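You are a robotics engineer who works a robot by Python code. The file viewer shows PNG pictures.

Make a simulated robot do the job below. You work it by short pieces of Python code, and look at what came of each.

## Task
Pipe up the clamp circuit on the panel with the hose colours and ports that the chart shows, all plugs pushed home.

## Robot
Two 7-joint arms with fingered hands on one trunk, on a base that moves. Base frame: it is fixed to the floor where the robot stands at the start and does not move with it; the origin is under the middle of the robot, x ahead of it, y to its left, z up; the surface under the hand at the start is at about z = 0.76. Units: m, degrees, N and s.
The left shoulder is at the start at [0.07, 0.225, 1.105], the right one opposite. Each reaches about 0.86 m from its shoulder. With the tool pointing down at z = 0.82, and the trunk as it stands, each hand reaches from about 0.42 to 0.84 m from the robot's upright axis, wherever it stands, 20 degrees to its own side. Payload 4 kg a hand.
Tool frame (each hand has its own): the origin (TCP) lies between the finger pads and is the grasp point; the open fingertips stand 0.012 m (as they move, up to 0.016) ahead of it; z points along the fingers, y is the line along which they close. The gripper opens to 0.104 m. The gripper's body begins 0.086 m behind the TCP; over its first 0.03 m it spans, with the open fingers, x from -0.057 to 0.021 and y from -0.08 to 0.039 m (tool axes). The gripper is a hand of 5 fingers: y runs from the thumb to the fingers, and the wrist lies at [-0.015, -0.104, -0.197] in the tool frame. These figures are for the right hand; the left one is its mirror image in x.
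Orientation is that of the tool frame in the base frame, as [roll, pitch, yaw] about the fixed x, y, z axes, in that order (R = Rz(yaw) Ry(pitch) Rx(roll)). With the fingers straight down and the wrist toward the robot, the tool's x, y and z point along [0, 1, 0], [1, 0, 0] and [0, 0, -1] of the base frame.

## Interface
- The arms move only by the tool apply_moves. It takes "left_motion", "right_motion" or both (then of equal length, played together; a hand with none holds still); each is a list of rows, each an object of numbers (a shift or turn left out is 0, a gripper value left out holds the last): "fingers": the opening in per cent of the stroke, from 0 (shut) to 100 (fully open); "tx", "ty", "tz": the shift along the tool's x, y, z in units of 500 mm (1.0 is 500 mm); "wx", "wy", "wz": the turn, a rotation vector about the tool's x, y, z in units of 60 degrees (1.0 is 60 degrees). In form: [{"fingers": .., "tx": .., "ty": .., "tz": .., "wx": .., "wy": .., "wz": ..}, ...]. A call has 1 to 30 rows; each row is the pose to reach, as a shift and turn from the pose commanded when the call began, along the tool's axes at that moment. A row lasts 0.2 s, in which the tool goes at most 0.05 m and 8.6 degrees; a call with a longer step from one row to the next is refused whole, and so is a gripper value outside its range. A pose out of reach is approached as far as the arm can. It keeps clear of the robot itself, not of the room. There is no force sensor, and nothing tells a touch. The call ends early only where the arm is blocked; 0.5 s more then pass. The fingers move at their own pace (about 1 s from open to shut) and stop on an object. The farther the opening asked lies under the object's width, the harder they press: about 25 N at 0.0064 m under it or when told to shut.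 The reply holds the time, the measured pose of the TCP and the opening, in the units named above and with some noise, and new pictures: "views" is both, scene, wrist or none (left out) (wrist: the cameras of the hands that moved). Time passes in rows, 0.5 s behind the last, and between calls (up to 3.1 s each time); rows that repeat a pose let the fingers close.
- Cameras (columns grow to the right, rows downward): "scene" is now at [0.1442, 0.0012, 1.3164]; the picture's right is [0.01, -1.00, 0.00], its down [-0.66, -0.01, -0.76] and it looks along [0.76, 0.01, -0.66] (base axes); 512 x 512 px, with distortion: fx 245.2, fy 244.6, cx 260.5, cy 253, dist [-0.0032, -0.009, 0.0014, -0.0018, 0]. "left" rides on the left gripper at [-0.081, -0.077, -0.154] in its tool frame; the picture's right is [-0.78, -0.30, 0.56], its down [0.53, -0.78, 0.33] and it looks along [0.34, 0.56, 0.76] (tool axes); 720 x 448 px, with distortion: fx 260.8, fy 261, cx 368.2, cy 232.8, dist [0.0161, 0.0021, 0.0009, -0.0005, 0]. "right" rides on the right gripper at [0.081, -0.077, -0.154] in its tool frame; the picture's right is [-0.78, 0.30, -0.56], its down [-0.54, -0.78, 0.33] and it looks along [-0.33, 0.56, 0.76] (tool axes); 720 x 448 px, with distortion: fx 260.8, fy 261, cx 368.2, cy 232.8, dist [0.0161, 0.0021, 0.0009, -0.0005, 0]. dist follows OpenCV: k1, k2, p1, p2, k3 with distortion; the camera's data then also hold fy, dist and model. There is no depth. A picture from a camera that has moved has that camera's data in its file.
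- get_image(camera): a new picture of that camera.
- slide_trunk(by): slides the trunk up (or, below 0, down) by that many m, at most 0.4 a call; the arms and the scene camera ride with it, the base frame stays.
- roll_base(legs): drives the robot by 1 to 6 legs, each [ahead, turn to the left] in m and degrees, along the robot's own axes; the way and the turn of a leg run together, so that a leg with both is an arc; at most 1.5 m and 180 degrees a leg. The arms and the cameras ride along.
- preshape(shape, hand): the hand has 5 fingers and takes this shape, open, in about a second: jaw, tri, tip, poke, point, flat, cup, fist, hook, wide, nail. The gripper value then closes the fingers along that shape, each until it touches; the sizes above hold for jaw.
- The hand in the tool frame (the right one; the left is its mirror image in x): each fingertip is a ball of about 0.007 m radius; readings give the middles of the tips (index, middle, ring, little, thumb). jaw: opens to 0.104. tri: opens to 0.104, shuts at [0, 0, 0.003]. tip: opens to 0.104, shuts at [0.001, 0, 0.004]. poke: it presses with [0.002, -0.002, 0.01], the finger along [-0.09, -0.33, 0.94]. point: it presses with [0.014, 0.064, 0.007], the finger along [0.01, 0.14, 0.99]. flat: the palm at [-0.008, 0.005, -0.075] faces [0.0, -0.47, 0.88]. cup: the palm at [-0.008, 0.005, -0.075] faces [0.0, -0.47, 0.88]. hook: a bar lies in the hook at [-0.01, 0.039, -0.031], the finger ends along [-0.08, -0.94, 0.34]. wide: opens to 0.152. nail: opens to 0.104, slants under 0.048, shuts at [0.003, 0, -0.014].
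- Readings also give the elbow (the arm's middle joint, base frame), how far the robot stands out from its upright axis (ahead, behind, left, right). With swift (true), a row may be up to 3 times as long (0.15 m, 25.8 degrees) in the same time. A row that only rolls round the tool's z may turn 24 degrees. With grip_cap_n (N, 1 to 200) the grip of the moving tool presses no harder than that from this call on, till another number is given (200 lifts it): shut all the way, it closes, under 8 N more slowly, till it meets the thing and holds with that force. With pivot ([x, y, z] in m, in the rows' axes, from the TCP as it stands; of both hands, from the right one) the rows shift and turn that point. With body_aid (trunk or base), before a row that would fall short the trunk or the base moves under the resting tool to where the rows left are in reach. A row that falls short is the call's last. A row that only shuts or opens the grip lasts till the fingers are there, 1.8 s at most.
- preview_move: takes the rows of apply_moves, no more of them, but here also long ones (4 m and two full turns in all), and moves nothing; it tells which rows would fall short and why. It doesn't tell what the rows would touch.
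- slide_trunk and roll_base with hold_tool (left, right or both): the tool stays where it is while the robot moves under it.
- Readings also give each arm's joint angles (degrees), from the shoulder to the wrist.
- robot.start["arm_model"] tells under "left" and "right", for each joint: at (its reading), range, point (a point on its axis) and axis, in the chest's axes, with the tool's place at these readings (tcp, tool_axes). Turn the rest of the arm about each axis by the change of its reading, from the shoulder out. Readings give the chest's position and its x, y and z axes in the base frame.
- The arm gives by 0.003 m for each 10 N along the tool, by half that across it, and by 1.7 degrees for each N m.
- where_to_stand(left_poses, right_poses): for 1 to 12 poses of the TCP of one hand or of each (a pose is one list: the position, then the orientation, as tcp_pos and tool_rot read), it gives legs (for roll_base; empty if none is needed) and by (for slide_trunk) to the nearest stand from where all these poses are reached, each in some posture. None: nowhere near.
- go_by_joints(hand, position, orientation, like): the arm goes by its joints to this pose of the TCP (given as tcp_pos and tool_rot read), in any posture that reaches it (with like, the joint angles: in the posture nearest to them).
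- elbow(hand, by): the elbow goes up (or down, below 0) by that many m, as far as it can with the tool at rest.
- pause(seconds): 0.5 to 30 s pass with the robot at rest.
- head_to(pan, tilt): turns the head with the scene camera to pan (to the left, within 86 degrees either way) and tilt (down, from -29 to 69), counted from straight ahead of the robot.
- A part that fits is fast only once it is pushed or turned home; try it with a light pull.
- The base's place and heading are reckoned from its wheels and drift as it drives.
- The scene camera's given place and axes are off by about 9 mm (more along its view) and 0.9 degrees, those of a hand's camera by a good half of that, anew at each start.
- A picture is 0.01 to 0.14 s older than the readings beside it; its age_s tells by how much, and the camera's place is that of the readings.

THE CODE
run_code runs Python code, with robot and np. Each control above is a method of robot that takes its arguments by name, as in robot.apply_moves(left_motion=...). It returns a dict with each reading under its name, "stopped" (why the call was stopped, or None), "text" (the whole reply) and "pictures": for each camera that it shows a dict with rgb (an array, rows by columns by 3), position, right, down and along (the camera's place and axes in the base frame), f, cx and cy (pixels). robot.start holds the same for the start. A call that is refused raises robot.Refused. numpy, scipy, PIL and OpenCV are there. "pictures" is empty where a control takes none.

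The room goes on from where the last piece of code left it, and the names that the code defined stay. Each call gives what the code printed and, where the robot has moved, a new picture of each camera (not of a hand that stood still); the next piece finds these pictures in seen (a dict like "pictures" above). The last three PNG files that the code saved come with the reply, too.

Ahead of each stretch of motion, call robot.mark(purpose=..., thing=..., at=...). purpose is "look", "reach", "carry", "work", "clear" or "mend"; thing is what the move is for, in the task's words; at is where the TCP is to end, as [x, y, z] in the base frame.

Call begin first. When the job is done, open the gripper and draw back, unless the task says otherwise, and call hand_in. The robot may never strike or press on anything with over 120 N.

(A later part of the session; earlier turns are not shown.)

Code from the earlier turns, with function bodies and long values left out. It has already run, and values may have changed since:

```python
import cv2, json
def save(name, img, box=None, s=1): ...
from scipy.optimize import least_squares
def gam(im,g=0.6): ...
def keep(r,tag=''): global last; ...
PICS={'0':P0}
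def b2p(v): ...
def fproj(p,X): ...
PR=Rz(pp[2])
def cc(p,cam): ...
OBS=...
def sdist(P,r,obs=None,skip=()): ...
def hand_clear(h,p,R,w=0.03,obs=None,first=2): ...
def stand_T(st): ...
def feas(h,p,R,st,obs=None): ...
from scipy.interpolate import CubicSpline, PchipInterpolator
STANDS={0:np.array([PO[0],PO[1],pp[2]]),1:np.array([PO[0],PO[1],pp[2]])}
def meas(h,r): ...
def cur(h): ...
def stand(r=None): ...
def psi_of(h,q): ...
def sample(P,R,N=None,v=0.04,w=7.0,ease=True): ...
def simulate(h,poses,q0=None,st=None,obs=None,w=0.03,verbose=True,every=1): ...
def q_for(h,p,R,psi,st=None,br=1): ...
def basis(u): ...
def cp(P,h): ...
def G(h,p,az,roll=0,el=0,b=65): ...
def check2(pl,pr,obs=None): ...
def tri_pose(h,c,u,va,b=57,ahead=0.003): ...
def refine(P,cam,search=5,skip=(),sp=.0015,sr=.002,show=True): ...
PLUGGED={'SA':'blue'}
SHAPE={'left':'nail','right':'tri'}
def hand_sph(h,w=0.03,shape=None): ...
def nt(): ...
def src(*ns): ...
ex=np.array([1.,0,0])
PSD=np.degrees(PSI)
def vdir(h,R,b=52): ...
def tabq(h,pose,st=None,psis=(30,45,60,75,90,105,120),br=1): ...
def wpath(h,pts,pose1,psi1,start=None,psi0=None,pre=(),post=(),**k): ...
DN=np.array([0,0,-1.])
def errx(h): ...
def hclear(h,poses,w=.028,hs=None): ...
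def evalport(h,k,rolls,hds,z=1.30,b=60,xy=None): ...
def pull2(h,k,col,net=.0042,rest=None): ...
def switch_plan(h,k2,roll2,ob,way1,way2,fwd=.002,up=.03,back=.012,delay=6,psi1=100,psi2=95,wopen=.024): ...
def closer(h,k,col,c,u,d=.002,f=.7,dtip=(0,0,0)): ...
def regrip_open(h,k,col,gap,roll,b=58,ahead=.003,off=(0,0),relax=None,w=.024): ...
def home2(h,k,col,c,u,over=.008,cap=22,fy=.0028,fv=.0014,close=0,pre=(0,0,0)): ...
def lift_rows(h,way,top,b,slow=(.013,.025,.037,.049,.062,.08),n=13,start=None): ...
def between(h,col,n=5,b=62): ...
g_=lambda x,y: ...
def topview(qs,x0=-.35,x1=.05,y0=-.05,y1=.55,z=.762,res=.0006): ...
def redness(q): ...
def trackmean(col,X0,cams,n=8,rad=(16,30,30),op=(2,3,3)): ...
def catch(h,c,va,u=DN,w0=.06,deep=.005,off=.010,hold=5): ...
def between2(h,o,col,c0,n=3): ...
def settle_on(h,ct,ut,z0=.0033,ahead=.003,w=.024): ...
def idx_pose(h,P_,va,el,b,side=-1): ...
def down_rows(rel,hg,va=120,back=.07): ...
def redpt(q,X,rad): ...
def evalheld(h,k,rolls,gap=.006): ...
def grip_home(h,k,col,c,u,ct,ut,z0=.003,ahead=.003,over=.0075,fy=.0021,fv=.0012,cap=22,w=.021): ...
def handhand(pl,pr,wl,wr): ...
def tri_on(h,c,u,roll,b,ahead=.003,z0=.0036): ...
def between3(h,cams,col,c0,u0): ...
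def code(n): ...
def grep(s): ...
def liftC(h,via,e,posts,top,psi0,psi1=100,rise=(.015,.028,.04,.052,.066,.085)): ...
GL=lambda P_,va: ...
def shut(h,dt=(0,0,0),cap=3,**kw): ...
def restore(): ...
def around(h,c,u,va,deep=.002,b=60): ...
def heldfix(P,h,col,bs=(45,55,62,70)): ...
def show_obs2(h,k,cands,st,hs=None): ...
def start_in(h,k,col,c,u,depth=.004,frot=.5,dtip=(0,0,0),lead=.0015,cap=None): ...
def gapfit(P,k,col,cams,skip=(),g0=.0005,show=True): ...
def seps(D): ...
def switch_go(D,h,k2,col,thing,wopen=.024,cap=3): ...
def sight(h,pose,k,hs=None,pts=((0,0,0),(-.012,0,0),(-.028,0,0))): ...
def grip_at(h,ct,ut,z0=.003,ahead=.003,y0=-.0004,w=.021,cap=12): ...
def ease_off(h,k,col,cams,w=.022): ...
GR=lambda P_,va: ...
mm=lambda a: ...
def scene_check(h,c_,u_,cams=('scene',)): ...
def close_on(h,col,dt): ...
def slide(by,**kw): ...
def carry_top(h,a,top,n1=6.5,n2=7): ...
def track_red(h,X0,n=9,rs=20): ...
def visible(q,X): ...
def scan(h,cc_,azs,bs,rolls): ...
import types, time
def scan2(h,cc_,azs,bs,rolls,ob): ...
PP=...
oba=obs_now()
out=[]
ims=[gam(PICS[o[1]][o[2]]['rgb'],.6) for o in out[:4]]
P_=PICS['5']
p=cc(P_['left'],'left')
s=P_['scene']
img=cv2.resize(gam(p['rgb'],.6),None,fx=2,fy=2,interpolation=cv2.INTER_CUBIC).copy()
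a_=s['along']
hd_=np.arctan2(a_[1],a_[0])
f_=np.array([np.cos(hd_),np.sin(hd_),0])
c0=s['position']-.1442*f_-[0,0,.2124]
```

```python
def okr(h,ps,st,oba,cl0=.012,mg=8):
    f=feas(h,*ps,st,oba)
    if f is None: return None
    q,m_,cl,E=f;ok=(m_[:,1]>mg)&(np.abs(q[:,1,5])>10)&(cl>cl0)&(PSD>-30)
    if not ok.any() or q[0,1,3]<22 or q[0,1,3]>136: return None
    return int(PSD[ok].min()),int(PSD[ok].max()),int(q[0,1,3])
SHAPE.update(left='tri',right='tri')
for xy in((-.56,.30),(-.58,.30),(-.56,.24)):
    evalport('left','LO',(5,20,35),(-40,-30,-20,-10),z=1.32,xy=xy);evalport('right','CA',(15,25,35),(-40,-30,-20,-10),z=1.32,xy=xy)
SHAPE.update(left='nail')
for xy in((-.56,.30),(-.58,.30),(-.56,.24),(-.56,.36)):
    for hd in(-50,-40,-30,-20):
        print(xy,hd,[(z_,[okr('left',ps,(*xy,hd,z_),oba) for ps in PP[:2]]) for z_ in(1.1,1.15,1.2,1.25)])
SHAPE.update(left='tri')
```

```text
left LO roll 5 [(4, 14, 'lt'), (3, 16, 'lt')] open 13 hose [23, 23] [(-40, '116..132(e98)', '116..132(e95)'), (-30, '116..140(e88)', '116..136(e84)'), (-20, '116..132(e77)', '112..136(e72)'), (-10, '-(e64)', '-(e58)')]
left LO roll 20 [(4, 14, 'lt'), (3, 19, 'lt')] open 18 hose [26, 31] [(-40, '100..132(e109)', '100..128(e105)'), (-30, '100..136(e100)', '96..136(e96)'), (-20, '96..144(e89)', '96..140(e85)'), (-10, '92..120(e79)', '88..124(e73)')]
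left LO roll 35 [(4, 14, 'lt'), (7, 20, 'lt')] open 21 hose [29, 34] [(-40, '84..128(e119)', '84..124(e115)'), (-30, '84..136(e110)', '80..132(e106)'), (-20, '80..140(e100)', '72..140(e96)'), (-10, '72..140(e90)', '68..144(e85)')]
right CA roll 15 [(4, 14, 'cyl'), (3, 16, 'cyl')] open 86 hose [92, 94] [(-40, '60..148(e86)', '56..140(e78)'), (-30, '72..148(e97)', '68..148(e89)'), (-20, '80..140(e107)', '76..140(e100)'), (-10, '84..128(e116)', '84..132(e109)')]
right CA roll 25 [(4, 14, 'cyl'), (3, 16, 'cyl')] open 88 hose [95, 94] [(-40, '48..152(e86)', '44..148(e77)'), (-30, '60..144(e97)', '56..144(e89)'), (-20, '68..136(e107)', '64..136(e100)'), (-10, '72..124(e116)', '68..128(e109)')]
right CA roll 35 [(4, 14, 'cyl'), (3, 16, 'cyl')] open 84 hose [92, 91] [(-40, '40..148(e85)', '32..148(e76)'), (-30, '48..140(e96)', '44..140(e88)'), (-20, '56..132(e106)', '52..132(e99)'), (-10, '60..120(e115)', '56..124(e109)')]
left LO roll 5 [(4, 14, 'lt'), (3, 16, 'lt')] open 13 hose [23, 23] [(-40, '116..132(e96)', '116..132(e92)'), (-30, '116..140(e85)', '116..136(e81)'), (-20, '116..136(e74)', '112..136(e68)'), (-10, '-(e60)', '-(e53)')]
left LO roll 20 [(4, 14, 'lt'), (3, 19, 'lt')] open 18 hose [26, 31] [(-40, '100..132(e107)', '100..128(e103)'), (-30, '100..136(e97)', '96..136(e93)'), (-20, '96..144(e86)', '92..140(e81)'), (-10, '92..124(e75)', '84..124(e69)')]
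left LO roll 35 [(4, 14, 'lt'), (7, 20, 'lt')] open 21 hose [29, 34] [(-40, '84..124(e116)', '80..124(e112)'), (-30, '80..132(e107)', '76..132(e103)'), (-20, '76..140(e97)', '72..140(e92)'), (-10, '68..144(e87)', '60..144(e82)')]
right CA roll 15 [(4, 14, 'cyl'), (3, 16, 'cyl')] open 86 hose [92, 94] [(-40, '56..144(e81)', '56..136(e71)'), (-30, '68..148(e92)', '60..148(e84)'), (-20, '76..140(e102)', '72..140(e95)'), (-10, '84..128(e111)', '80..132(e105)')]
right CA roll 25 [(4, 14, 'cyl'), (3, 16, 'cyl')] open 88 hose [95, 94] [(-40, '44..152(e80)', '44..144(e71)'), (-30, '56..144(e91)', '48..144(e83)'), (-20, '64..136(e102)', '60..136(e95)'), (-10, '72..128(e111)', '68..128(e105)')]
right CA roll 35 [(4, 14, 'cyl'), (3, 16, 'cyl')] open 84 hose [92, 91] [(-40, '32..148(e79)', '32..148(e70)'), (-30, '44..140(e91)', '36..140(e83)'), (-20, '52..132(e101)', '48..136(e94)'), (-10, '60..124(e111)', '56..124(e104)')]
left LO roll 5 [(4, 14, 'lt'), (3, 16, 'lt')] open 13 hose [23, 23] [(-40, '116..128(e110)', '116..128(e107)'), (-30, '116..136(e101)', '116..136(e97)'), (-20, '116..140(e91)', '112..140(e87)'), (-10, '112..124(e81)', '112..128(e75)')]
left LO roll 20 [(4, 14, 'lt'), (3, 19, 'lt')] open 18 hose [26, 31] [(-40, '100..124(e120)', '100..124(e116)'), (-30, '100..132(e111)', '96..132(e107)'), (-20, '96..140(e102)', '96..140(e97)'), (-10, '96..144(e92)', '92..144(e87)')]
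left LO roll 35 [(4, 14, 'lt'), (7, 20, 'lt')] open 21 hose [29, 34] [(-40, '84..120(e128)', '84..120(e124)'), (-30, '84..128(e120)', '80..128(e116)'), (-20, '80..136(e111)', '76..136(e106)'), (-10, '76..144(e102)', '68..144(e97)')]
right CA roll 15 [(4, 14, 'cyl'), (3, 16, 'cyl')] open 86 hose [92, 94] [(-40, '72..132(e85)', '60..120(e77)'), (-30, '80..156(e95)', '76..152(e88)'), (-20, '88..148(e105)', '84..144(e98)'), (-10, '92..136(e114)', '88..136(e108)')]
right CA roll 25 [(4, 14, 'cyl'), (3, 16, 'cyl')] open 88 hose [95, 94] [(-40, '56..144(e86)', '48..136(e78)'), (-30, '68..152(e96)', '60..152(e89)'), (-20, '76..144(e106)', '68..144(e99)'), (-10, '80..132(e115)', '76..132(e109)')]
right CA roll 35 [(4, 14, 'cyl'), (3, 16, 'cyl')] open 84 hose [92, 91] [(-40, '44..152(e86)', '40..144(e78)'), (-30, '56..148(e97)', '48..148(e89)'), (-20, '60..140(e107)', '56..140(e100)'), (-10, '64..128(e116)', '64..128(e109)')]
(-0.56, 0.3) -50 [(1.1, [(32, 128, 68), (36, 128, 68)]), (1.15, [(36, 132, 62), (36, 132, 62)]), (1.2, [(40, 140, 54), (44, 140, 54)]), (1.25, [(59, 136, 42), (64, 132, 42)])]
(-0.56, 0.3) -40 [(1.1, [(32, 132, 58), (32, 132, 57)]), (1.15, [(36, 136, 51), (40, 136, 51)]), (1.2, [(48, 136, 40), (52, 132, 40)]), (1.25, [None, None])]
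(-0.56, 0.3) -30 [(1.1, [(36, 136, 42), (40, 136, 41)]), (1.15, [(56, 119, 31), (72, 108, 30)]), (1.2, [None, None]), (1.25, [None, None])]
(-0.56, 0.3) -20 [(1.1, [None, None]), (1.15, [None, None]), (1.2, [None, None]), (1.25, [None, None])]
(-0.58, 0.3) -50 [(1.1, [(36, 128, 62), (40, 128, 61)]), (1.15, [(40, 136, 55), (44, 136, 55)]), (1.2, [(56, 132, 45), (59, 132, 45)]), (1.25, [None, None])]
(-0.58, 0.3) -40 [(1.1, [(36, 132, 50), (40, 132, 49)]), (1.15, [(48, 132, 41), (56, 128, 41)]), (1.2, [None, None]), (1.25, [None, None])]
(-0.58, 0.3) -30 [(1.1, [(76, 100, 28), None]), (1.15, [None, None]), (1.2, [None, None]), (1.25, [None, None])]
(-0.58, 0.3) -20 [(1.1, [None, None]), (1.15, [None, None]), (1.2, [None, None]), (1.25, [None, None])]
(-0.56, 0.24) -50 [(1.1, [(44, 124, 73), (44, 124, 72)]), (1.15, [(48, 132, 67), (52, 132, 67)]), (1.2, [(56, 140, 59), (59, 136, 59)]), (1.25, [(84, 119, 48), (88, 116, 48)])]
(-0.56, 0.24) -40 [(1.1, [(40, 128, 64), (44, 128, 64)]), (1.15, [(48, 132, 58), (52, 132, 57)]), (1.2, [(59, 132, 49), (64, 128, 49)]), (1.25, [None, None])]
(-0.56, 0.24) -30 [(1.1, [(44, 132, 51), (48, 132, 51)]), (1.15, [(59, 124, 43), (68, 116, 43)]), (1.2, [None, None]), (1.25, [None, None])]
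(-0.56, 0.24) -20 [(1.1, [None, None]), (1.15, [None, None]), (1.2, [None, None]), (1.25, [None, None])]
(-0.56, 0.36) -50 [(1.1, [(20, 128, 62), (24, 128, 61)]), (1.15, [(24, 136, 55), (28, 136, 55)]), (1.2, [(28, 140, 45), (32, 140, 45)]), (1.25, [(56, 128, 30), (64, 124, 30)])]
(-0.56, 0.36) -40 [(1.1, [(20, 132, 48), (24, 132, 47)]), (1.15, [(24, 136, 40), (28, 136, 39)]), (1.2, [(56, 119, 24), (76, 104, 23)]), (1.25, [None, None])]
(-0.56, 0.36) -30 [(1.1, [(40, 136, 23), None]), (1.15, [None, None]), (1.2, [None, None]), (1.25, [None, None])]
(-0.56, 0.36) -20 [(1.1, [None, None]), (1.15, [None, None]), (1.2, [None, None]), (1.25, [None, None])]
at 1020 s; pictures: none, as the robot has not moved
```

```python
P=PICS['w1'];qs=refine(P,'scene',search=3,skip=tuple(PLUGGED))
def drawline(img,q,A,B,s,off,col,n=14):
    for t in np.linspace(0,1,n):
        X=np.array(A)*(1-t)+np.array(B)*t
        if (X-q['position'])@q['along']>.03:
            uv=(fproj(q,X)[0]-off+.5)*s;cv2.circle(img,(int(uv[0]),int(uv[1])),1,col,-1)
x0,y0,x1,y1=330,250,512,340;s_=7
img=cv2.resize(gam(qs['rgb'],.55)[y0:y1,x0:x1],None,fx=s_,fy=s_,interpolation=cv2.INTER_CUBIC).copy()
for xw,col in((.18,(255,0,0)),(.2,(0,255,0)),(.22,(0,200,255))): drawline(img,qs,[xw,-.9,0],[xw,-2.2,0],s_,np.array([x0,y0]),col,30)
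save('a.png',img)
def drawsph(q,h,box,s_,shape=None,w=.02):
    x0,y0,x1,y1=box;img=cv2.resize(gam(q['rgb'],.55)[y0:y1,x0:x1],None,fx=s_,fy=s_,interpolation=cv2.INTER_CUBIC).copy();pm,Rm=meas(h,last);p,R=b2p(pm),PR.T@Rm;S_=hand_sph(h,w,shape)
    for c_,r_ in zip(S_[:,:3]@R.T+p,S_[:,3]):
        d=c_-q['position'];a,b_=basis(d/np.linalg.norm(d));t=np.linspace(0,6.283,60)[:,None]
        if d@q['along']<.03: continue
        for uv in(fproj(q,c_+r_*(np.cos(t)*a+np.sin(t)*b_))-[x0,y0]+.5)*s_: cv2.circle(img,(int(uv[0]),int(uv[1])),1,(0,255,0),-1)
    return img
save('b.png',np.hstack([drawsph(qs,'left',(180,160,280,290),6,w=.005),drawsph(qs,'right',(295,160,435,290),6,w=.022)]))
qr=cp(P,'right');save('c.png',drawsph(qr,'left',(0,0,720,448),2,w=.005))
```

```text
scene CA LO shift [-0.2  0.2  0.1] [0.01 0.01 0.02] res 0.04
at 1020 s; pictures: a.png, b.png, c.png
```

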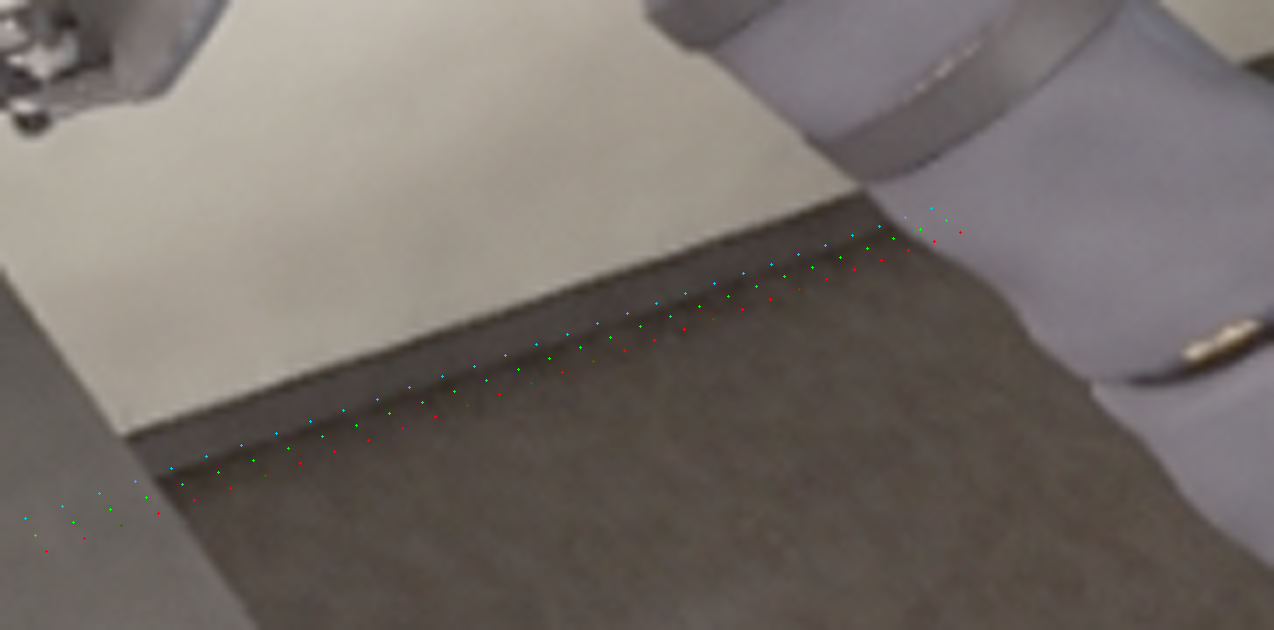

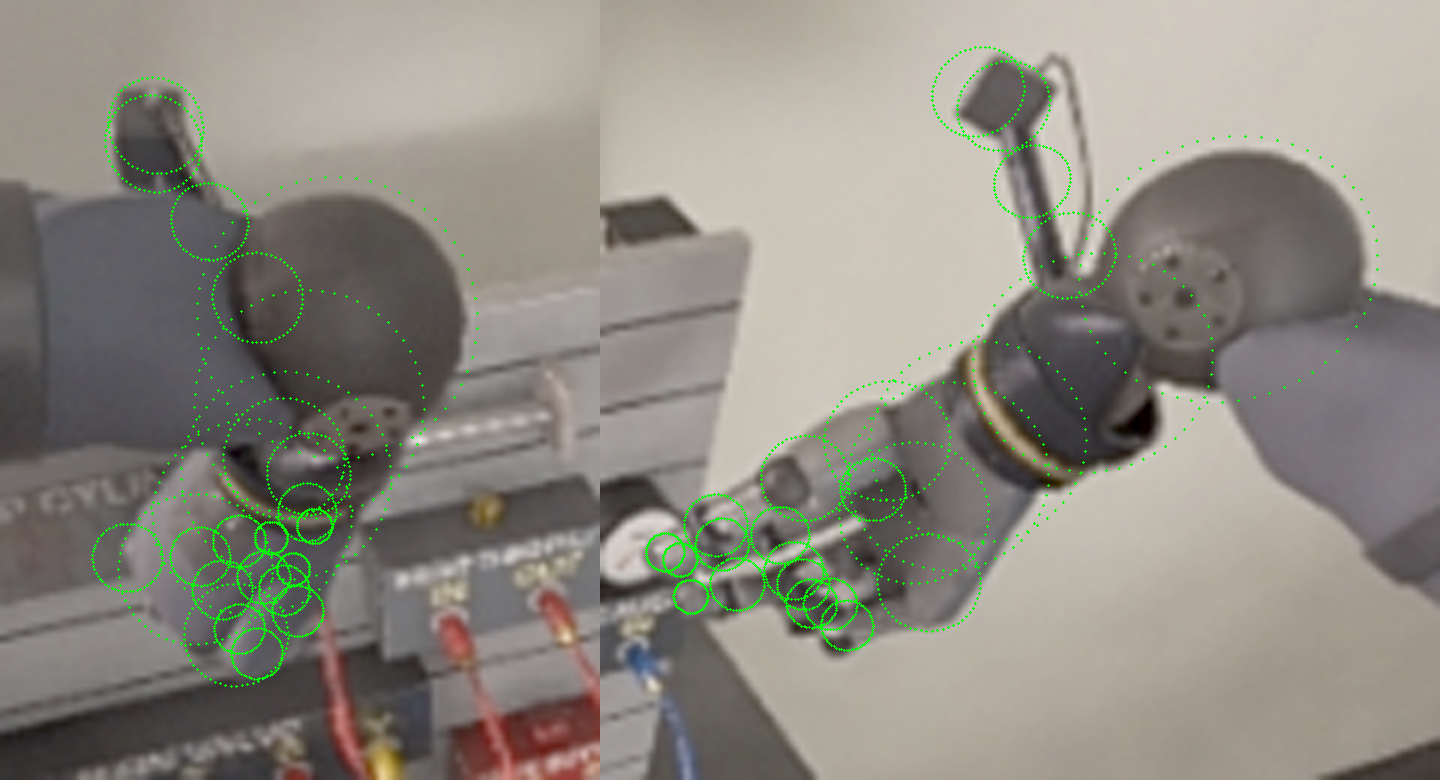

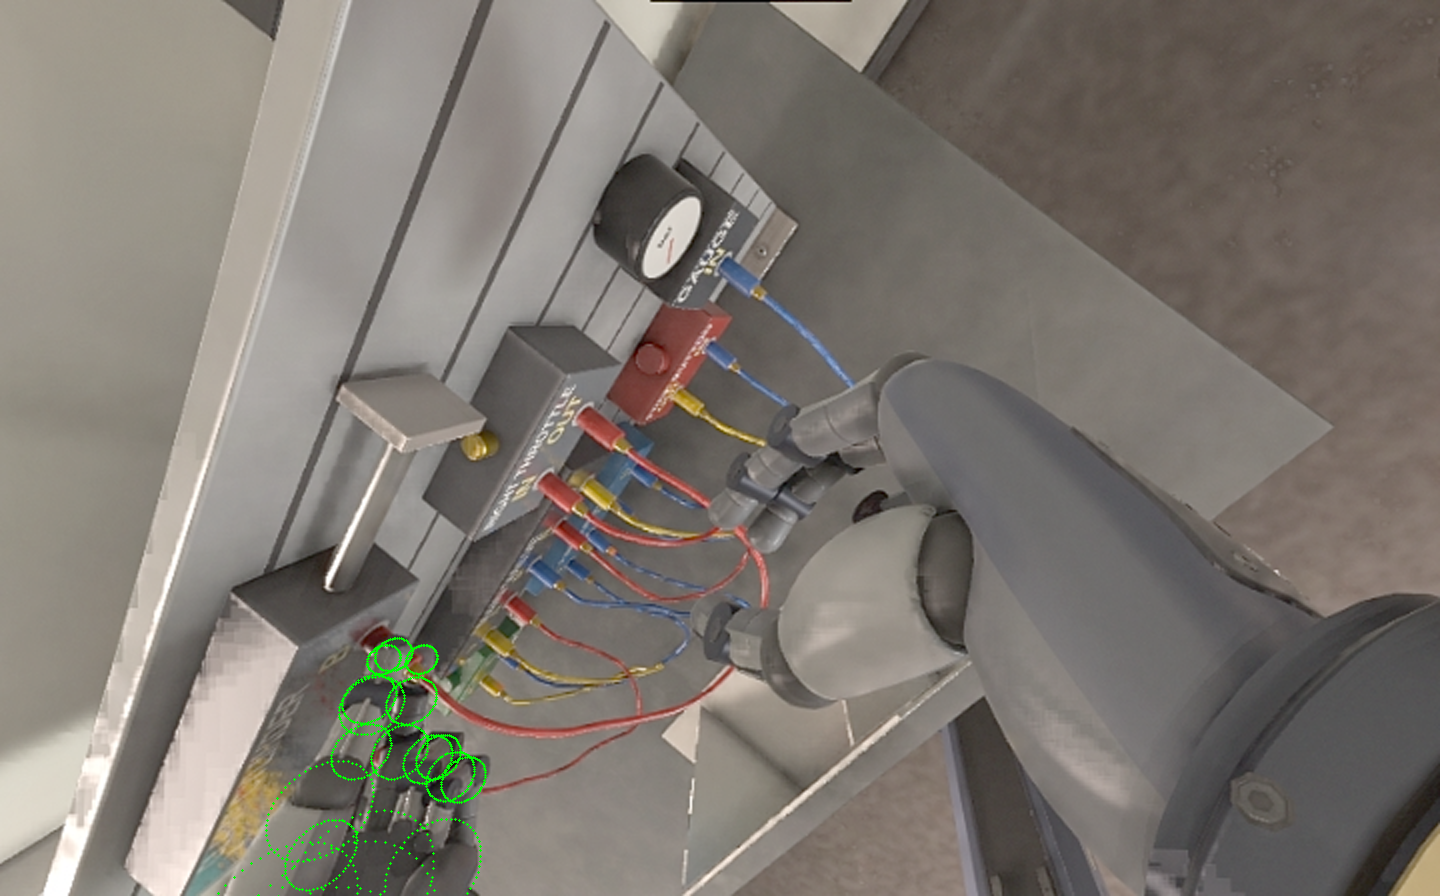

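```python
NS=np.array([-.555,.30,-38,1.15]);NH=np.array([-.555,.30,-38,1.355])
SHAPE.update(left='nail')
tabq('left',PP[0],st=tuple(NS),psis=(60,80,100,120))
for P_,st in(([-.03,.33,1.15],NS),([-.115,.21,1.39],NS),([-.07,.22,1.39],NS)):
  for bb_ in(90,110):
    for az_ in(-150,-120,-90,-60,-30):
        ps=G('left',P_,az_,0,88,bb_);f=feas('left',*ps,tuple(st),oba)
        if f is None: print('X');continue
        q,m_,cl,E=f;s=''
        for psi_ in(20,60,100):
            i=np.argmin(np.abs(PSD-psi_));s+=' | %d %s'%(psi_,q[i,1].round().astype(int).tolist())
        print(P_,bb_,az_,s)
SHAPE.update(left='tri')
```

```text
psi 60 [ 50.  36. -45.  51. -84.  64.  72.] arm 19 Ez 0.985
  psi 80 [ 59.  40. -69.  51. -65.  55.  69.] arm 21 Ez 1.021
  psi 100 [ 70.  42. -94.  51. -43.  48.  62.] arm 22 Ez 1.059
  psi 120 [  80.   39. -119.   51.  -18.   44.   52.] arm 21 Ez 1.096
[-0.03, 0.33, 1.15] 90 -150  | 20 [19, 41, 33, 99, -54, 98, -135] | 60 [-5, 67, 26, 99, -28, 78, -158] | 100 [219, 82, 133, 99, 6, 72, 170]
[-0.03, 0.33, 1.15] 90 -120  | 20 [3, 36, 49, 121, -72, 79, -123] | 60 [-35, 57, 56, 121, -44, 48, -144] | 100 [-109, 66, 100, 121, 13, 38, 165]
[-0.03, 0.33, 1.15] 90 -90  | 20 [-5, 28, 54, 143, -104, 68, -102] | 60 [-45, 48, 63, 143, -102, 30, -90] | 100 [-105, 56, 96, 143, 116, 10, 63]
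[-0.03, 0.33, 1.15] 90 -60  | 20 [-1, 24, 35, 160, -158, 78, -75] | 60 [-32, 54, 43, 160, -170, 66, -35] | 100 [-112, 68, 104, 160, 173, 65, 9]
[-0.03, 0.33, 1.15] 90 -30  | 20 [16, 18, -9, 159, 135, 101, -72] | 60 [32, 54, -32, 159, 152, 126, -37] | 100 [112, 67, -117, 159, -171, 133, 14]
[-0.03, 0.33, 1.15] 110 -150  | 20 [27, 46, 29, 100, -63, 106, -141] | 60 [-1, 73, 27, 100, -39, 81, -161] | 100 [208, 76, 150, 100, -6, 69, 169]
[-0.03, 0.33, 1.15] 110 -120  | 20 [11, 44, 46, 122, -79, 91, -124] | 60 [-38, 65, 65, 122, -57, 58, -138] | 100 [-120, 63, 119, 122, -10, 37, -178]
[-0.03, 0.33, 1.15] 110 -90  | 20 [5, 40, 52, 143, -106, 88, -99] | 60 [-46, 58, 76, 143, -100, 51, -90] | 100 [-114, 53, 117, 143, -101, 12, -77]
[-0.03, 0.33, 1.15] 110 -60  | 20 [20, 37, 30, 158, -148, 112, -78] | 60 [-20, 68, 51, 158, -139, 88, -46] | 100 [-125, 64, 137, 158, -145, 63, -13]
[-0.03, 0.33, 1.15] 110 -30  | 20 [38, 18, -8, 156, 138, 130, -98] | 60 [53, 54, -31, 156, -175, 144, -41] | 100 [131, 68, -115, 156, -134, 125, 10]
[-0.115, 0.21, 1.39] 90 -150  | 20 [68, 45, -2, 105, -62, 77, -100] | 60 [95, 73, -51, 105, -27, 54, -125] | 100 [179, 63, -158, 105, 22, 53, -166]
[-0.115, 0.21, 1.39] 90 -120  | 20 [68, 50, 2, 124, -91, 77, -72] | 60 [106, 82, -55, 124, -69, 41, -79] | 100 [209, 58, -177, 124, 6, 19, -143]
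[-0.115, 0.21, 1.39] 90 -90  | 20 [83, 40, -6, 137, -123, 107, -51] | 60 [112, 72, -50, 137, -111, 73, -34] | 100 [208, 60, -158, 137, -107, 37, -19]
[-0.115, 0.21, 1.39] 90 -60  | 20 [86, -5, -10, 138, 150, 136, -102] | 60 [99, 29, -31, 138, -155, 137, -45] | 100 [136, 52, -73, 138, -122, 111, -11]
[-0.115, 0.21, 1.39] 90 -30  | 20 [76, -24, -20, 127, 100, 111, -111] | 60 [93, 6, -38, 127, 128, 144, -93] | 100 [121, 28, -67, 127, -151, 153, -20]
[-0.115, 0.21, 1.39] 110 -150  | 20 [83, 45, -11, 97, -65, 93, -109] | 60 [116, 68, -66, 97, -35, 69, -128] | 100 [177, 57, -151, 97, 5, 61, -161]
[-0.115, 0.21, 1.39] 110 -120  | 20 [86, 49, -9, 114, -87, 94, -83] | 60 [135, 75, -78, 114, -64, 60, -91] | 100 [202, 55, -165, 114, -19, 37, -126]
[-0.115, 0.21, 1.39] 110 -90  | 20 [96, 36, -12, 126, -115, 122, -61] | 60 [127, 65, -58, 126, -95, 87, -52] | 100 [200, 57, -145, 126, -77, 51, -54]
[-0.115, 0.21, 1.39] 110 -60  | 20 [95, -6, -8, 126, 144, 148, -120] | 60 [107, 27, -31, 126, -138, 146, -50] | 100 [141, 49, -73, 126, -105, 114, -25]
[-0.115, 0.21, 1.39] 110 -30  | 20 [88, -25, -13, 116, 94, 124, -127] | 60 [101, 5, -34, 116, 131, 157, -107] | 100 [127, 27, -65, 116, -124, 154, -17]
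[-0.07, 0.22, 1.39] 90 -150  | 20 [70, 46, -3, 96, -59, 81, -108] | 60 [96, 72, -55, 96, -24, 61, -131] | 100 [172, 63, -155, 96, 20, 59, -166]
[-0.07, 0.22, 1.39] 90 -120  | 20 [65, 52, 4, 116, -88, 75, -82] | 60 [101, 83, -54, 116, -62, 42, -92] | 100 [204, 60, -179, 116, 10, 24, -151]
[-0.07, 0.22, 1.39] 90 -90  | 20 [75, 45, -2, 132, -122, 98, -58] | 60 [111, 78, -54, 132, -110, 64, -42] | 100 [210, 58, -169, 132, -108, 28, -25]
[-0.07, 0.22, 1.39] 90 -60  | 20 [83, 11, -10, 136, 174, 132, -84] | 60 [99, 45, -35, 136, -144, 122, -38] | 100 [154, 60, -99, 136, -123, 94, -11]
[-0.07, 0.22, 1.39] 90 -30  | 20 [77, -13, -17, 127, 112, 114, -107] | 60 [93, 18, -39, 127, 148, 143, -77] | 100 [125, 37, -74, 127, -145, 142, -15]
[-0.07, 0.22, 1.39] 110 -150  | 20 [85, 46, -12, 88, -64, 96, -117] | 60 [116, 67, -69, 88, -34, 75, -135] | 100 [171, 57, -149, 88, 5, 67, -164]
[-0.07, 0.22, 1.39] 110 -120  | 20 [83, 51, -9, 108, -86, 93, -91] | 60 [133, 76, -80, 108, -61, 61, -101] | 100 [198, 55, -167, 108, -16, 40, -135]
[-0.07, 0.22, 1.39] 110 -90  | 20 [91, 43, -11, 121, -114, 114, -68] | 60 [130, 71, -68, 121, -95, 79, -60] | 100 [203, 55, -156, 121, -74, 44, -64]
[-0.07, 0.22, 1.39] 110 -60  | 20 [93, 10, -10, 125, 174, 146, -98] | 60 [109, 41, -38, 125, -129, 131, -46] | 100 [157, 56, -96, 125, -104, 98, -29]
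[-0.07, 0.22, 1.39] 110 -30  | 20 [88, -14, -13, 116, 107, 128, -123] | 60 [101, 16, -37, 116, 158, 155, -85] | 100 [131, 35, -73, 116, -123, 143, -19]
at 1020 s; pictures: none, as the robot has not moved
```

```python
SHAPE.update(left='nail',right='tri')
def ride(pose,sa,sb):
    ca,Ra=stand_T(sa);cb,Rb=stand_T(sb);M=Rb@Ra.T;return(cb+M@(pose[0]-ca),M@pose[1])
NH=np.array([-.555,.30,-38,1.37])
for C_ in([-.115,.20,1.17],[-.10,.16,1.17],[-.12,.12,1.17]):
    for va in(-170,-158,-145):
        ps=tri_pose('right',C_,DN,va);hc=hand_clear('right',*ps,.066,oba)
        print(C_,va,okr('right',ps,tuple(NH),oba),'low',okr('right',ps,tuple(NS),oba),int(hc[0]*1e3),hc[1],hclear('right',[ps],.066))
tabq('right',tri_pose('right',[-.10,.16,1.17],DN,-158),st=tuple(NH),psis=(60,80,100,120))
tabq('right',tri_pose('right',[-.19,.09,1.18],DN,-158),st=tuple(NH),psis=(60,80,100,120))
tabq('right',tri_pose('right',[-.19,.09,1.18],DN,-158),st=tuple(NS),psis=(40,60,80,100,120))
print(psi_of('right',np.array(last['right_joint angles'])),psi_of('left',np.array(last['left_joint angles'])))
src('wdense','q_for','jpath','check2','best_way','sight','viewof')
SHAPE.update(left='tri')
```

```text
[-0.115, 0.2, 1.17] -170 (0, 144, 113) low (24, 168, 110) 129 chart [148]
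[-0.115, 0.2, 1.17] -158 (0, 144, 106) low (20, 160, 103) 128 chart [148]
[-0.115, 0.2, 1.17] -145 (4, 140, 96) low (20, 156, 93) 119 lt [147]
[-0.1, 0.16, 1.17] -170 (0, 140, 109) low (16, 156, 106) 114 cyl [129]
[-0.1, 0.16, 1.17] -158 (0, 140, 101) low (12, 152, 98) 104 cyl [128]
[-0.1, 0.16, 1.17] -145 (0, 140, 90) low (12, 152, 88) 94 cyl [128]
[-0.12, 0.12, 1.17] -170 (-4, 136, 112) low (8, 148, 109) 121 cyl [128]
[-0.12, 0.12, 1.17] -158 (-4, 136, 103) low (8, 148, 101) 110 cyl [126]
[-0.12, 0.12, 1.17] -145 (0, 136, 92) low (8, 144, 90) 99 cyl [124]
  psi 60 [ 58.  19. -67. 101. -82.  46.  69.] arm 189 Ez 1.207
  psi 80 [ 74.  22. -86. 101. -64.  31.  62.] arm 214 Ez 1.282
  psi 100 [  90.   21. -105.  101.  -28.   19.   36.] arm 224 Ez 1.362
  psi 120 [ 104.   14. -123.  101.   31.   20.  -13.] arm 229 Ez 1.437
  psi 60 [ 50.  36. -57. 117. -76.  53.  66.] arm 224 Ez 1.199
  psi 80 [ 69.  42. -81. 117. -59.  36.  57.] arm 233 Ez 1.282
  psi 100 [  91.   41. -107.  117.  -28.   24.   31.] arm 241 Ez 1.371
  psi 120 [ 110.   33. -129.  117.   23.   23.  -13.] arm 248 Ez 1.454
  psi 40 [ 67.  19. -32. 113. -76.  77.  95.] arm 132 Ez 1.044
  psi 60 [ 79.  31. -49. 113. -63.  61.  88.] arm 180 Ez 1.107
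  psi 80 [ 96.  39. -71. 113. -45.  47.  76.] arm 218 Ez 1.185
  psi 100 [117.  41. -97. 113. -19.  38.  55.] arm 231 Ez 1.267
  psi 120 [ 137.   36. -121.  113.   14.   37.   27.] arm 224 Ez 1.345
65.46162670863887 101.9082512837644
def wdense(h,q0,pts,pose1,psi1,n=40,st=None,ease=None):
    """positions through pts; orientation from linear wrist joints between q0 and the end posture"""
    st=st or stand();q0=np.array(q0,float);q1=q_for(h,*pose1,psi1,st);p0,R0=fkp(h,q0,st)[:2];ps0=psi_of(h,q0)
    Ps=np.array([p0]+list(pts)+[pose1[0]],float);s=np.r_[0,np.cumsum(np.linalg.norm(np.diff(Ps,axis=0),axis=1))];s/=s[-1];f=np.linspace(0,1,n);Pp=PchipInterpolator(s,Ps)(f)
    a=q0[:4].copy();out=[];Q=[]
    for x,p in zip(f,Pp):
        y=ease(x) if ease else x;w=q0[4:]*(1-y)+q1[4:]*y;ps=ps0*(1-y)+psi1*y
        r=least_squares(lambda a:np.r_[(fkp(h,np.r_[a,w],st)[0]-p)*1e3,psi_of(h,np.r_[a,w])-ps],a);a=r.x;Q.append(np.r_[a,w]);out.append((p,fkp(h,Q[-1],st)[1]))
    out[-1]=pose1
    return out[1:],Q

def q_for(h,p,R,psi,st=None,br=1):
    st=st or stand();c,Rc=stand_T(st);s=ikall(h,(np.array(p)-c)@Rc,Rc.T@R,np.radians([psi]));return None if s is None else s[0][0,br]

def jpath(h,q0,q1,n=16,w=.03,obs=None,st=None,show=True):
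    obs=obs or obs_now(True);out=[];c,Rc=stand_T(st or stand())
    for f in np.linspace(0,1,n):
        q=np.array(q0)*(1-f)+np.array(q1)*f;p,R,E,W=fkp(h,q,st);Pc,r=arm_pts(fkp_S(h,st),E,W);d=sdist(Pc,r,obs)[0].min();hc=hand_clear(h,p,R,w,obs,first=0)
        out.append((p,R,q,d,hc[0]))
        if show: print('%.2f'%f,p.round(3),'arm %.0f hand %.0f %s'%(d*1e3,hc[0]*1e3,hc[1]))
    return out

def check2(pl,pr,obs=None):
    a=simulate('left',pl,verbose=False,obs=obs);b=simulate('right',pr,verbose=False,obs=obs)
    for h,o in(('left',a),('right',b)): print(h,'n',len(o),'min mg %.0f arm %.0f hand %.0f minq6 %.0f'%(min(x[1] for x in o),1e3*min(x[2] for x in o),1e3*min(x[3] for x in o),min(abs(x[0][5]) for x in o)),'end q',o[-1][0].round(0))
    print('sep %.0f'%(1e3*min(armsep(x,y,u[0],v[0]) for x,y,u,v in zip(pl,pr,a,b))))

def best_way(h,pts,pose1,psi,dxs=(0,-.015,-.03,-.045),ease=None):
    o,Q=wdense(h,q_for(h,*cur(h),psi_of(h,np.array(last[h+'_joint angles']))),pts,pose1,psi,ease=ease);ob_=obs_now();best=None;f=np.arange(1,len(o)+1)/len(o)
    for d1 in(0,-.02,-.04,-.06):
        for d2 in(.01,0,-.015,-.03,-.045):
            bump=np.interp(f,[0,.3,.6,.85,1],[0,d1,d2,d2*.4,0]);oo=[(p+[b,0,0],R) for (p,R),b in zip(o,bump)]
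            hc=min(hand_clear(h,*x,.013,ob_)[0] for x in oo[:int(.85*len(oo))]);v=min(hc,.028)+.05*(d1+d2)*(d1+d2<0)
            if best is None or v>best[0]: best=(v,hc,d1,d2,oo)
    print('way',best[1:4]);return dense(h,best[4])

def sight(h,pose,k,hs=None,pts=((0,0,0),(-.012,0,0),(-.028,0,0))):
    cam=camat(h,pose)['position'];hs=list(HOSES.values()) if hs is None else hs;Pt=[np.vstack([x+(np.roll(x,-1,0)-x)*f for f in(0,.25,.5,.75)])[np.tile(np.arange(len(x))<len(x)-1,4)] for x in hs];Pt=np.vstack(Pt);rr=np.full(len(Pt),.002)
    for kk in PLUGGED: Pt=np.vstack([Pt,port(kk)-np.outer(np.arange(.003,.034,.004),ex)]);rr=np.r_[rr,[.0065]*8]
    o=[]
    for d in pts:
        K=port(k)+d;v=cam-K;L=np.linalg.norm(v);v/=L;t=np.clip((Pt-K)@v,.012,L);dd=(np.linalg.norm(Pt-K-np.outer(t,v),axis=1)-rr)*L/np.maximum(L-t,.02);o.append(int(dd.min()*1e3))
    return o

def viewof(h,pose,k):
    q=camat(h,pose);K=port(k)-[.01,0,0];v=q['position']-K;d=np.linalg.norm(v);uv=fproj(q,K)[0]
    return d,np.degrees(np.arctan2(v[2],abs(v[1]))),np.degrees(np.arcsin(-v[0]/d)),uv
at 1020 s; pictures: none, as the robot has not moved
```

```python
SHAPE.update(left='tri',right='tri');S_now=np.array(stand())
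SHAPE['left']='nail';TV=G('left',[-.05,.42,1.03],145,0,0,105);SHAPE['left']='tri'
tl=ride(TV,NS,S_now);WR=tri_pose('right',[-.19,.09,1.235],DN,-158);tr=ride(WR,np.r_[NS[:3],S_now[3]],S_now);print(tl[0],tr[0],S_now)
tabq('left',tl,psis=(60,80,100));tabq('right',tr,psis=(60,80,100))
p,R=cur('left');n0=(p+errx('left')*.6,R);w1=(n0[0]+.03*vdir('left',R,54)-.014*ex,R);w2=(w1[0]+[-.02,.03,.035],R)
d=wpath('left',[np.array([-.085,.03,1.255]),np.array([-.125,.2,1.25])],tl,85,start=n0,pre=[w1,w2])
A=[n0]*3+sample(*d,v=.04,w=8)
d2=wpath('right',[np.array([-.17,-.27,1.225])],tr,70);B=sample(*d2,N=len(A)-2,w=8);B=[cur('right')]*2+B
print(len(A),len(B));check2(A,B);print(hclear('left',A,.024),hclear('right',B,.05))
o=simulate('left',A,every=3,w=.024);o=simulate('right',B,every=4)
LEGS=[[0,-69.7],[-.39,0],[0,38],[.1,14]]
def basepath(legs,s0):
    s=np.array(s0,float);out=[s.copy()]
    for a,t in legs:
        for i in range(12):
            hd=np.radians(s[2]+t/24);s=s+[a/12*np.cos(hd),a/12*np.sin(hd),t/12,0];out.append(s.copy())
    return out
bp=basepath(LEGS,S_now);print(bp[-1])
for h,ps in(('left',tl),('right',tr)):
    rr=[ride(ps,S_now,s) for s in bp];print(h,min(hand_clear(h,*x,.06,oba,first=0)[:2] for x in rr),min(hclear(h,rr,.06)))
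```

```text
[-0.1746  0.2494  1.2214] [-0.2145 -0.1079  1.2397] [ -0.624   -0.0186 -20.0486   1.355 ]
  psi 60 [-32.  68.  59. 118. -63.  96. 109.] arm 298 Ez 1.258
  psi 80 [-81.  72.  95. 118. -53.  81. 100.] arm 305 Ez 1.343
  psi 100 [-125.   66.  126.  118.  -40.   68.   88.] arm 311 Ez 1.434
  psi 60 [ 58.  35. -54. 118. -73.  55.  75.] arm 241 Ez 1.218
  psi 80 [ 78.  42. -77. 118. -57.  39.  65.] arm 248 Ez 1.304
  psi 100 [ 100.   42. -104.  118.  -27.   27.   41.] arm 249 Ez 1.396
27 27
left n 27 min mg -13 arm 172 hand 9 minq6 84 end q [-12.  62.  48. 118. -68. 106. 114.]
right n 27 min mg 37 arm 243 hand 107 minq6 52 end q [ 62.  37. -58. 118. -70.  52.  74.]
sep 145
[12, 12, 12, 11, 28, 62, 90, 116, 140, 163, 184, 190, 188, 188, 190, 194, 197, 202, 207, 213, 220, 226, 230, 233, 236, 238, 239] [105, 105, 107, 112, 121, 130, 139, 147, 151, 147, 142, 138, 135, 132, 129, 126, 126, 126, 128, 132, 136, 141, 143, 141, 139, 139, 139]
0 [-0.02  -0.154  1.14 ] q [  95.   21. -101.   94. -111.   88.   24.] psi 100 mg 27 arm 172 hand 9 cyl step 2
3 [-0.025 -0.147  1.15 ] q [  96.   23. -101.   96. -111.   89.   24.] psi 100 mg 26 arm 182 hand 14 cyl step 2
6 [-0.058 -0.085  1.213] q [ 105.   34.  -99.  111. -102.   92.   31.] psi 100 mg 23 arm 247 hand 57 cyl step 5
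9 [-0.075 -0.014  1.248] q [ 115.   48. -102.  119.  -89.   86.   45.] psi 100 mg 29 arm 247 hand 91 cyl step 4
12 [-0.09   0.051  1.255] q [ 121.   61. -105.  122.  -80.   85.   57.] psi 96 mg 30 arm 254 hand 110 cyl step 4
15 [-0.101  0.112  1.254] q [ 119.   72. -100.  123.  -75.   87.   69.] psi 88 mg 28 arm 274 hand 129 cyl step 5
18 [-0.112  0.165  1.252] q [ 132.   82. -113.  121.  -69.   87.   79.] psi 84 mg 28 arm 294 hand 154 panel step 13
21 [-0.13   0.209  1.248] q [ 23.  66.  15. 119. -77. 112.  99.] psi 48 mg 3 arm 269 hand 168 panel step 175
24 [-0.162  0.24   1.229] q [ -4.  64.  41. 118. -70. 107. 110.] psi 48 mg 8 arm 280 hand 194 panel step 9
26 [-0.175  0.249  1.221] q [-12.  62.  48. 118. -68. 106. 114.] psi 48 mg 9 arm 283 hand 197 panel step 3
0 [-0.115 -0.331  1.158] q [  62.   43.  -53.   94. -100.   78.  -68.] psi 64 mg 37 arm 266 hand 107 cyl step 2
4 [-0.132 -0.318  1.181] q [ 59.  46. -50. 102. -96.  76. -54.] psi 64 mg 39 arm 296 hand 121 cyl step 7
8 [-0.16  -0.287  1.217] q [ 56.  50. -47. 112. -90.  71. -27.] psi 64 mg 44 arm 291 hand 151 cyl step 7
12 [-0.178 -0.252  1.229] q [ 54.  51. -46. 118. -85.  66.  -2.] psi 64 mg 49 arm 277 hand 164 chart step 6
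16 [-0.193 -0.213  1.234] q [ 55.  49. -48. 121. -80.  62.  22.] psi 64 mg 53 arm 262 hand 166 chart step 6
20 [-0.205 -0.168  1.238] q [ 58.  45. -52. 121. -75.  57.  46.] psi 64 mg 58 arm 251 hand 182 chart step 6
24 [-0.213 -0.121  1.24 ] q [ 61.  39. -57. 119. -71.  53.  68.] psi 64 mg 62 arm 244 hand 196 chart step 5
26 [-0.214 -0.108  1.24 ] q [ 62.  37. -58. 118. -70.  52.  74.] psi 64 mg 60 arm 243 hand 199 chart step 2
[ -0.5549   0.3012 -37.7486   1.355 ]
left (np.float64(0.07460926622276878), 'cyl') 79
right (np.float64(0.1724246017780745), 'pCB') 137
at 1020 s; pictures: none, as the robot has not moved
```

```python
for P_,az_,b_ in(([.06,.345,1.06],140,100),([.075,.34,1.06],135,100),([.075,.34,1.06],130,90)):
    TV=G('left',P_,az_,0,0,b_);tl=ride(TV,NS,S_now);print(tl[0]);tabq('left',tl,psis=(60,80,100))
    rr=[ride(tl,S_now,s) for s in bp];print(min(hand_clear('left',*x,.104,oba,first=0)[:2] for x in rr),min(hclear('left',rr,.06)),hand_clear('left',*TV,.104,oba,first=0))
TV=G('left',[.075,.34,1.06],135,0,0,100);tl=ride(TV,NS,S_now)
d=wpath('left',[np.array([-.07,.03,1.26])],tl,88,start=n0,pre=[w1,w2])
A=[n0]*3+sample(*d,v=.04,w=8);B=[cur('right')]*2+sample(*d2,N=len(A)-2,w=8)
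print(len(A),len(B));check2(A,B);print(hclear('left',A,.024));o=simulate('left',A,every=3,w=.024)
```

```text
[-0.0482  0.2119  1.251 ]
  psi 60 [ 53.  71. -25.  89. -67. 102. 106.] arm 204 Ez 1.301
  psi 80 [ 98.  80. -83.  89. -53.  90.  98.] arm 204 Ez 1.368
  psi 100 [ 151.   73. -150.   89.  -39.   79.   88.] arm 206 Ez 1.439
(np.float64(0.004427390183584505), 'sill') 102 (np.float64(0.004301109607176279), 'sill', np.int64(20))
[-0.0325  0.2114  1.251 ]
  psi 60 [ 62.  69. -33.  82. -67. 105.  99.] arm 185 Ez 1.308
  psi 80 [ 97.  76. -83.  82. -53.  94.  92.] arm 185 Ez 1.370
  psi 100 [ 139.   71. -139.   82.  -38.   84.   83.] arm 186 Ez 1.437
(np.float64(-0.015275172265204598), 'sill') 102 (np.float64(-0.013349397843883767), 'sill', np.int64(20))
[-0.0349  0.2123  1.2503]
  psi 60 [ 71.  63. -43.  73. -67. 116. 100.] arm 169 Ez 1.317
  psi 80 [ 96.  68. -82.  73. -53. 105.  93.] arm 169 Ez 1.373
  psi 100 [ 125.   66. -125.   73.  -39.   96.   84.] arm 170 Ez 1.433
(np.float64(0.0019075803953932172), 'sill') 102 (np.float64(0.0062716772908178245), 'sill', np.int64(20))
26 26
left n 26 min mg 8 arm 172 hand 9 minq6 84 end q [ 139.   71. -139.   82.  -38.   84.   83.]
right n 26 min mg 37 arm 243 hand 107 minq6 52 end q [ 62.  37. -58. 118. -70.  52.  74.]
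sep 145
[12, 12, 12, 11, 28, 61, 89, 114, 136, 157, 176, 192, 193, 192, 191, 192, 193, 195, 197, 199, 202, 206, 210, 215, 218, 220]
0 [-0.02  -0.154  1.14 ] q [  95.   21. -101.   94. -111.   88.   24.] psi 100 mg 27 arm 172 hand 9 cyl step 2
3 [-0.025 -0.147  1.15 ] q [  96.   23. -101.   96. -111.   89.   24.] psi 100 mg 26 arm 182 hand 14 cyl step 2
6 [-0.058 -0.086  1.213] q [ 105.   34.  -99.  110. -101.   93.   31.] psi 100 mg 22 arm 248 hand 57 cyl step 5
9 [-0.068 -0.022  1.249] q [ 114.   45. -101.  114.  -87.   90.   44.] psi 100 mg 25 arm 256 hand 87 cyl step 4
12 [-0.07   0.034  1.26 ] q [ 121.   53. -107.  113.  -76.   87.   54.] psi 100 mg 28 arm 273 hand 98 cyl step 4
15 [-0.066  0.082  1.26 ] q [ 128.   59. -115.  108.  -66.   86.   63.] psi 100 mg 29 arm 278 hand 99 cyl step 3
18 [-0.058  0.127  1.259] q [ 134.   63. -124.  101.  -56.   85.   70.] psi 100 mg 23 arm 259 hand 107 cyl step 3
21 [-0.047  0.169  1.256] q [ 138.   67. -133.   92.  -47.   84.   76.] psi 100 mg 14 arm 230 hand 96 panel step 3
24 [-0.034  0.207  1.252] q [ 139.   70. -138.   83.  -39.   84.   82.] psi 100 mg 9 arm 193 hand 82 panel step 2
25 [-0.033  0.211  1.251] q [ 139.   71. -139.   82.  -38.   84.   83.] psi 100 mg 8 arm 186 hand 79 panel step 1
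at 1020 s; pictures: none, as the robot has not moved
```

```python
for P_,az_,b_ in(([.02,.31,1.06],140,90),([.01,.31,1.06],150,95),([.03,.32,1.06],150,90),([.0,.30,1.06],140,85)):
    TV=G('left',P_,az_,0,0,b_);tl=ride(TV,NS,S_now);print(P_,az_,b_,tl[0]);tabq('left',tl,psis=(60,80,100))
    rr=[ride(tl,S_now,s) for s in bp];print(min(hand_clear('left',*x,.03,oba,first=0)[:2] for x in rr),min(hclear('left',rr,.06)),min(hand_clear('left',TV[0]+[0,0,z],TV[1],.03,oba,first=0)[:2] for z in np.arange(0,.21,.02)),hand_clear('left',*TV,.104,oba,first=0))
```

```text
[0.02, 0.31, 1.06] 140 90 [-0.0778  0.1672  1.2503]
  psi 60 [ 60.  66. -32.  92. -65. 105. 119.] arm 205 Ez 1.298
  psi 80 [ 95.  74. -79.  92. -53.  93. 111.] arm 216 Ez 1.367
  psi 100 [ 139.   70. -136.   92.  -39.   82.  101.] arm 223 Ez 1.441
(np.float64(0.04264447506860821), 'sill') 100 (np.float64(-0.0018091400584626487), 'panel') (np.float64(-0.0018091400584626487), 'panel', np.int64(16))
[0.01, 0.31, 1.06] 150 95 [-0.0859  0.1643  1.2506]
  psi 60 [ 48.  70. -20. 101. -68.  97. 127.] arm 227 Ez 1.290
  psi 80 [ 95.  81. -79. 101. -56.  83. 119.] arm 234 Ez 1.365
  psi 100 [ 158.   73. -154.  101.  -42.   71.  109.] arm 242 Ez 1.445
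(np.float64(0.05583376395852097), 'panel') 101 (np.float64(0.006287010110584116), 'panel') (np.float64(0.006287010110584116), 'panel', np.int64(13))
[0.03, 0.32, 1.06] 150 90 [-0.0712  0.1802  1.2503]
  psi 60 [ 55.  69. -27.  93. -67. 101. 125.] arm 214 Ez 1.297
  psi 80 [ 95.  78. -80.  93. -55.  88. 118.] arm 222 Ez 1.367
  psi 100 [ 147.   72. -144.   93.  -40.   77.  108.] arm 228 Ez 1.441
(np.float64(0.03165727403903928), 'sill') 100 (np.float64(0.012099364905388996), 'panel') (np.float64(0.012099364905388996), 'panel', np.int64(13))
[0.0, 0.3, 1.06] 140 85 [-0.0949  0.152   1.2501]
  psi 60 [ 61.  64. -34.  93. -64. 107. 125.] arm 200 Ez 1.296
  psi 80 [ 93.  72. -78.  93. -52.  94. 117.] arm 213 Ez 1.366
  psi 100 [ 135.   69. -132.   93.  -38.   84.  106.] arm 220 Ez 1.440
(np.float64(0.06133840993133669), 'panel') 102 (np.float64(-0.004101769713133689), 'panel') (np.float64(-0.004101769713133689), 'panel', np.int64(16))
at 1020 s; pictures: none, as the robot has not moved
```

```python
def Gv(v,h='left'): return G(h,v[:3],v[3],v[5],v[6] if len(v)>6 else 0,v[4])
SC=np.array([.04,.04,.04,8,8,8,8.])
def optpath(V0,ob,w=.025,tgt=.02,h='left',shape='nail',fix=(),wc=1/.004,S_=None,free=(0,1,2,3,4,5),sub=2,extra=None):
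    V0=np.array(V0,float);n,m=V0.shape;S_=hand_sph(h,w,shape) if S_ is None else S_;idx=[(i,j) for i in range(1,n-1) if i not in fix for j in free];I=tuple(np.array(idx).T);sc=SC[:m]
    def full(x): V=V0.copy();V[I]+=x*sc[I[1]];return V
    def clr(V):
        U=np.array([V[i]+(V[i+1]-V[i])*f for i in range(n-1) for f in np.arange(sub)/sub]+[V[-1]]);Pw=np.array([S_[:,:3]@R.T+p for p,R in(Gv(u,h) for u in U)]);return sdist(Pw,S_[:,3],ob)[0]
    def f(x):
        V=full(x);Z=V/sc;r=[np.diff(Z,2,axis=0).ravel()*2.,np.diff(Z,axis=0).ravel()*.5,(np.maximum(tgt-clr(V),0)*wc).ravel()]
        if extra: r.append(extra(V))
        return np.concatenate(r)
    s=least_squares(f,np.zeros(len(idx)),max_nfev=25,diff_step=1e-3);V=full(s.x);print('clear',(clr(V).min(1)*1e3).round().astype(int).tolist());return V
def knots(K,n):
    K=np.array(K,float);s=np.r_[0,np.cumsum(np.linalg.norm(np.diff(K/SC[:K.shape[1]],axis=0),axis=1))];return PchipInterpolator(s,K)(np.linspace(0,s[-1],n))
OBL={k:OBS[k] for k in('wall','sill','panel','post1','foot1','table','lt','gb')}
K=[[-.08,.28,1.05,105,100,0],[.03,.33,.91,138,110,0],[.13,.29,.83,155,115,0],[.165,.21,.81,150,120,0],[.136,.142,.792,140,111,0]]
t0=time.time();V=optpath(knots(K,15),OBL);print(time.time()-t0);print(np.c_[V[:,:3].round(3),V[:,3:].round(0)])
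TV=Gv(V[0]);tl=ride(TV,NS,S_now);tabq('left',tl,psis=(60,80,100))
SHAPE['left']='nail';o=simulate('left',[Gv(v) for v in V],q0=q_for('left',*tl,90),st=tuple(NS),obs=oba,w=.025);SHAPE['left']='tri'
```

```text
clear [37, 43, 47, 48, 45, 35, 26, 20, 23, 27, 33, 30, 29, 27, 27, 23, 20, 20, 22, 20, 19, 18, 18, 16, 19, 20, 20, 13, 9]
14.204619884490967
[[ -0.08    0.28    1.05  105.    100.      0.   ]
 [ -0.053   0.294   1.032 117.    100.      0.   ]
 [ -0.026   0.308   1.013 128.    100.      1.   ]
 [  0.001   0.32    0.995 139.    100.      1.   ]
 [  0.027   0.329   0.976 150.    100.      1.   ]
 [  0.053   0.334   0.958 159.    100.      2.   ]
 [  0.077   0.335   0.939 168.    100.      2.   ]
 [  0.1     0.331   0.921 175.    100.      2.   ]
 [  0.12    0.321   0.903 181.    100.      3.   ]
 [  0.136   0.304   0.884 184.    100.      3.   ]
 [  0.148   0.278   0.866 183.    101.      3.   ]
 [  0.153   0.241   0.847 179.    103.      3.   ]
 [  0.158   0.202   0.829 170.    106.      3.   ]
 [  0.156   0.168   0.81  157.    109.      2.   ]
 [  0.136   0.142   0.792 140.    111.      0.   ]]
  psi 60 [ 56.  62. -30. 109. -57. 107. 103.] arm 216 Ez 1.278
  psi 80 [ 88.  72. -73. 109. -48.  94.  93.] arm 231 Ez 1.357
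  psi 100 [ 136.   69. -131.  109.  -37.   82.   81.] arm 239 Ez 1.442
0 [-0.079  0.275  1.036] q [ 120.   72. -110.  109.  -42.   87.   86.] psi 92 mg 28 arm 68 hand 37 panel step 6
1 [-0.051  0.29   1.018] q [ 123.   77. -117.  108.  -45.   82.   90.] psi 92 mg 30 arm 93 hand 47 panel step 6
2 [-0.023  0.304  0.999] q [ 127.   81. -123.  107.  -49.   77.   94.] psi 92 mg 24 arm 97 hand 45 panel step 6
3 [0.005 0.317 0.981] q [ 129.   83. -127.  106.  -53.   72.   99.] psi 92 mg 20 arm 86 hand 26 panel step 5
4 [0.032 0.326 0.962] q [ 124.   85. -124.  104.  -57.   67.  105.] psi 92 mg 23 arm 78 hand 23 panel step 6
5 [0.058 0.333 0.944] q [ 136.   85. -141.  102.  -59.   60.  110.] psi 96 mg 6 arm 69 hand 33 panel step 17
6 [0.082 0.334 0.925] q [ 135.   83. -144.   99.  -60.   53.  115.] psi 100 mg 3 arm 60 hand 29 panel step 7
7 [0.105 0.331 0.907] q [ 129.   80. -142.   96.  -61.   47.  121.] psi 104 mg 5 arm 49 hand 27 sill step 6
8 [0.125 0.322 0.889] q [ 122.   76. -139.   93.  -61.   41.  125.] psi 108 mg 8 arm 39 hand 20 sill step 7
9 [0.142 0.305 0.87 ] q [ 115.   72. -136.   89.  -61.   36.  127.] psi 112 mg 11 arm 31 hand 22 sill step 7
10 [0.153 0.279 0.852] q [ 110.   66. -135.   85.  -58.   32.  126.] psi 116 mg 12 arm 37 hand 19 post1 step 6
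11 [0.158 0.242 0.834] q [ 105.   59. -134.   81.  -52.   28.  119.] psi 120 mg 13 arm 54 hand 18 wall step 7
12 [0.164 0.202 0.815] q [  97.   53. -129.   73.  -44.   30.  104.] psi 120 mg 18 arm 55 hand 19 wall step 15
13 [0.163 0.166 0.797] q [  91.   47. -124.   64.  -31.   36.   81.] psi 120 mg 23 arm 38 hand 20 wall step 23
14 [0.142 0.137 0.779] q [  85.   42. -121.   55.  -22.   47.   59.] psi 120 mg 26 arm 28 hand 9 post1 step 22
at 1020 s; pictures: none, as the robot has not moved
```

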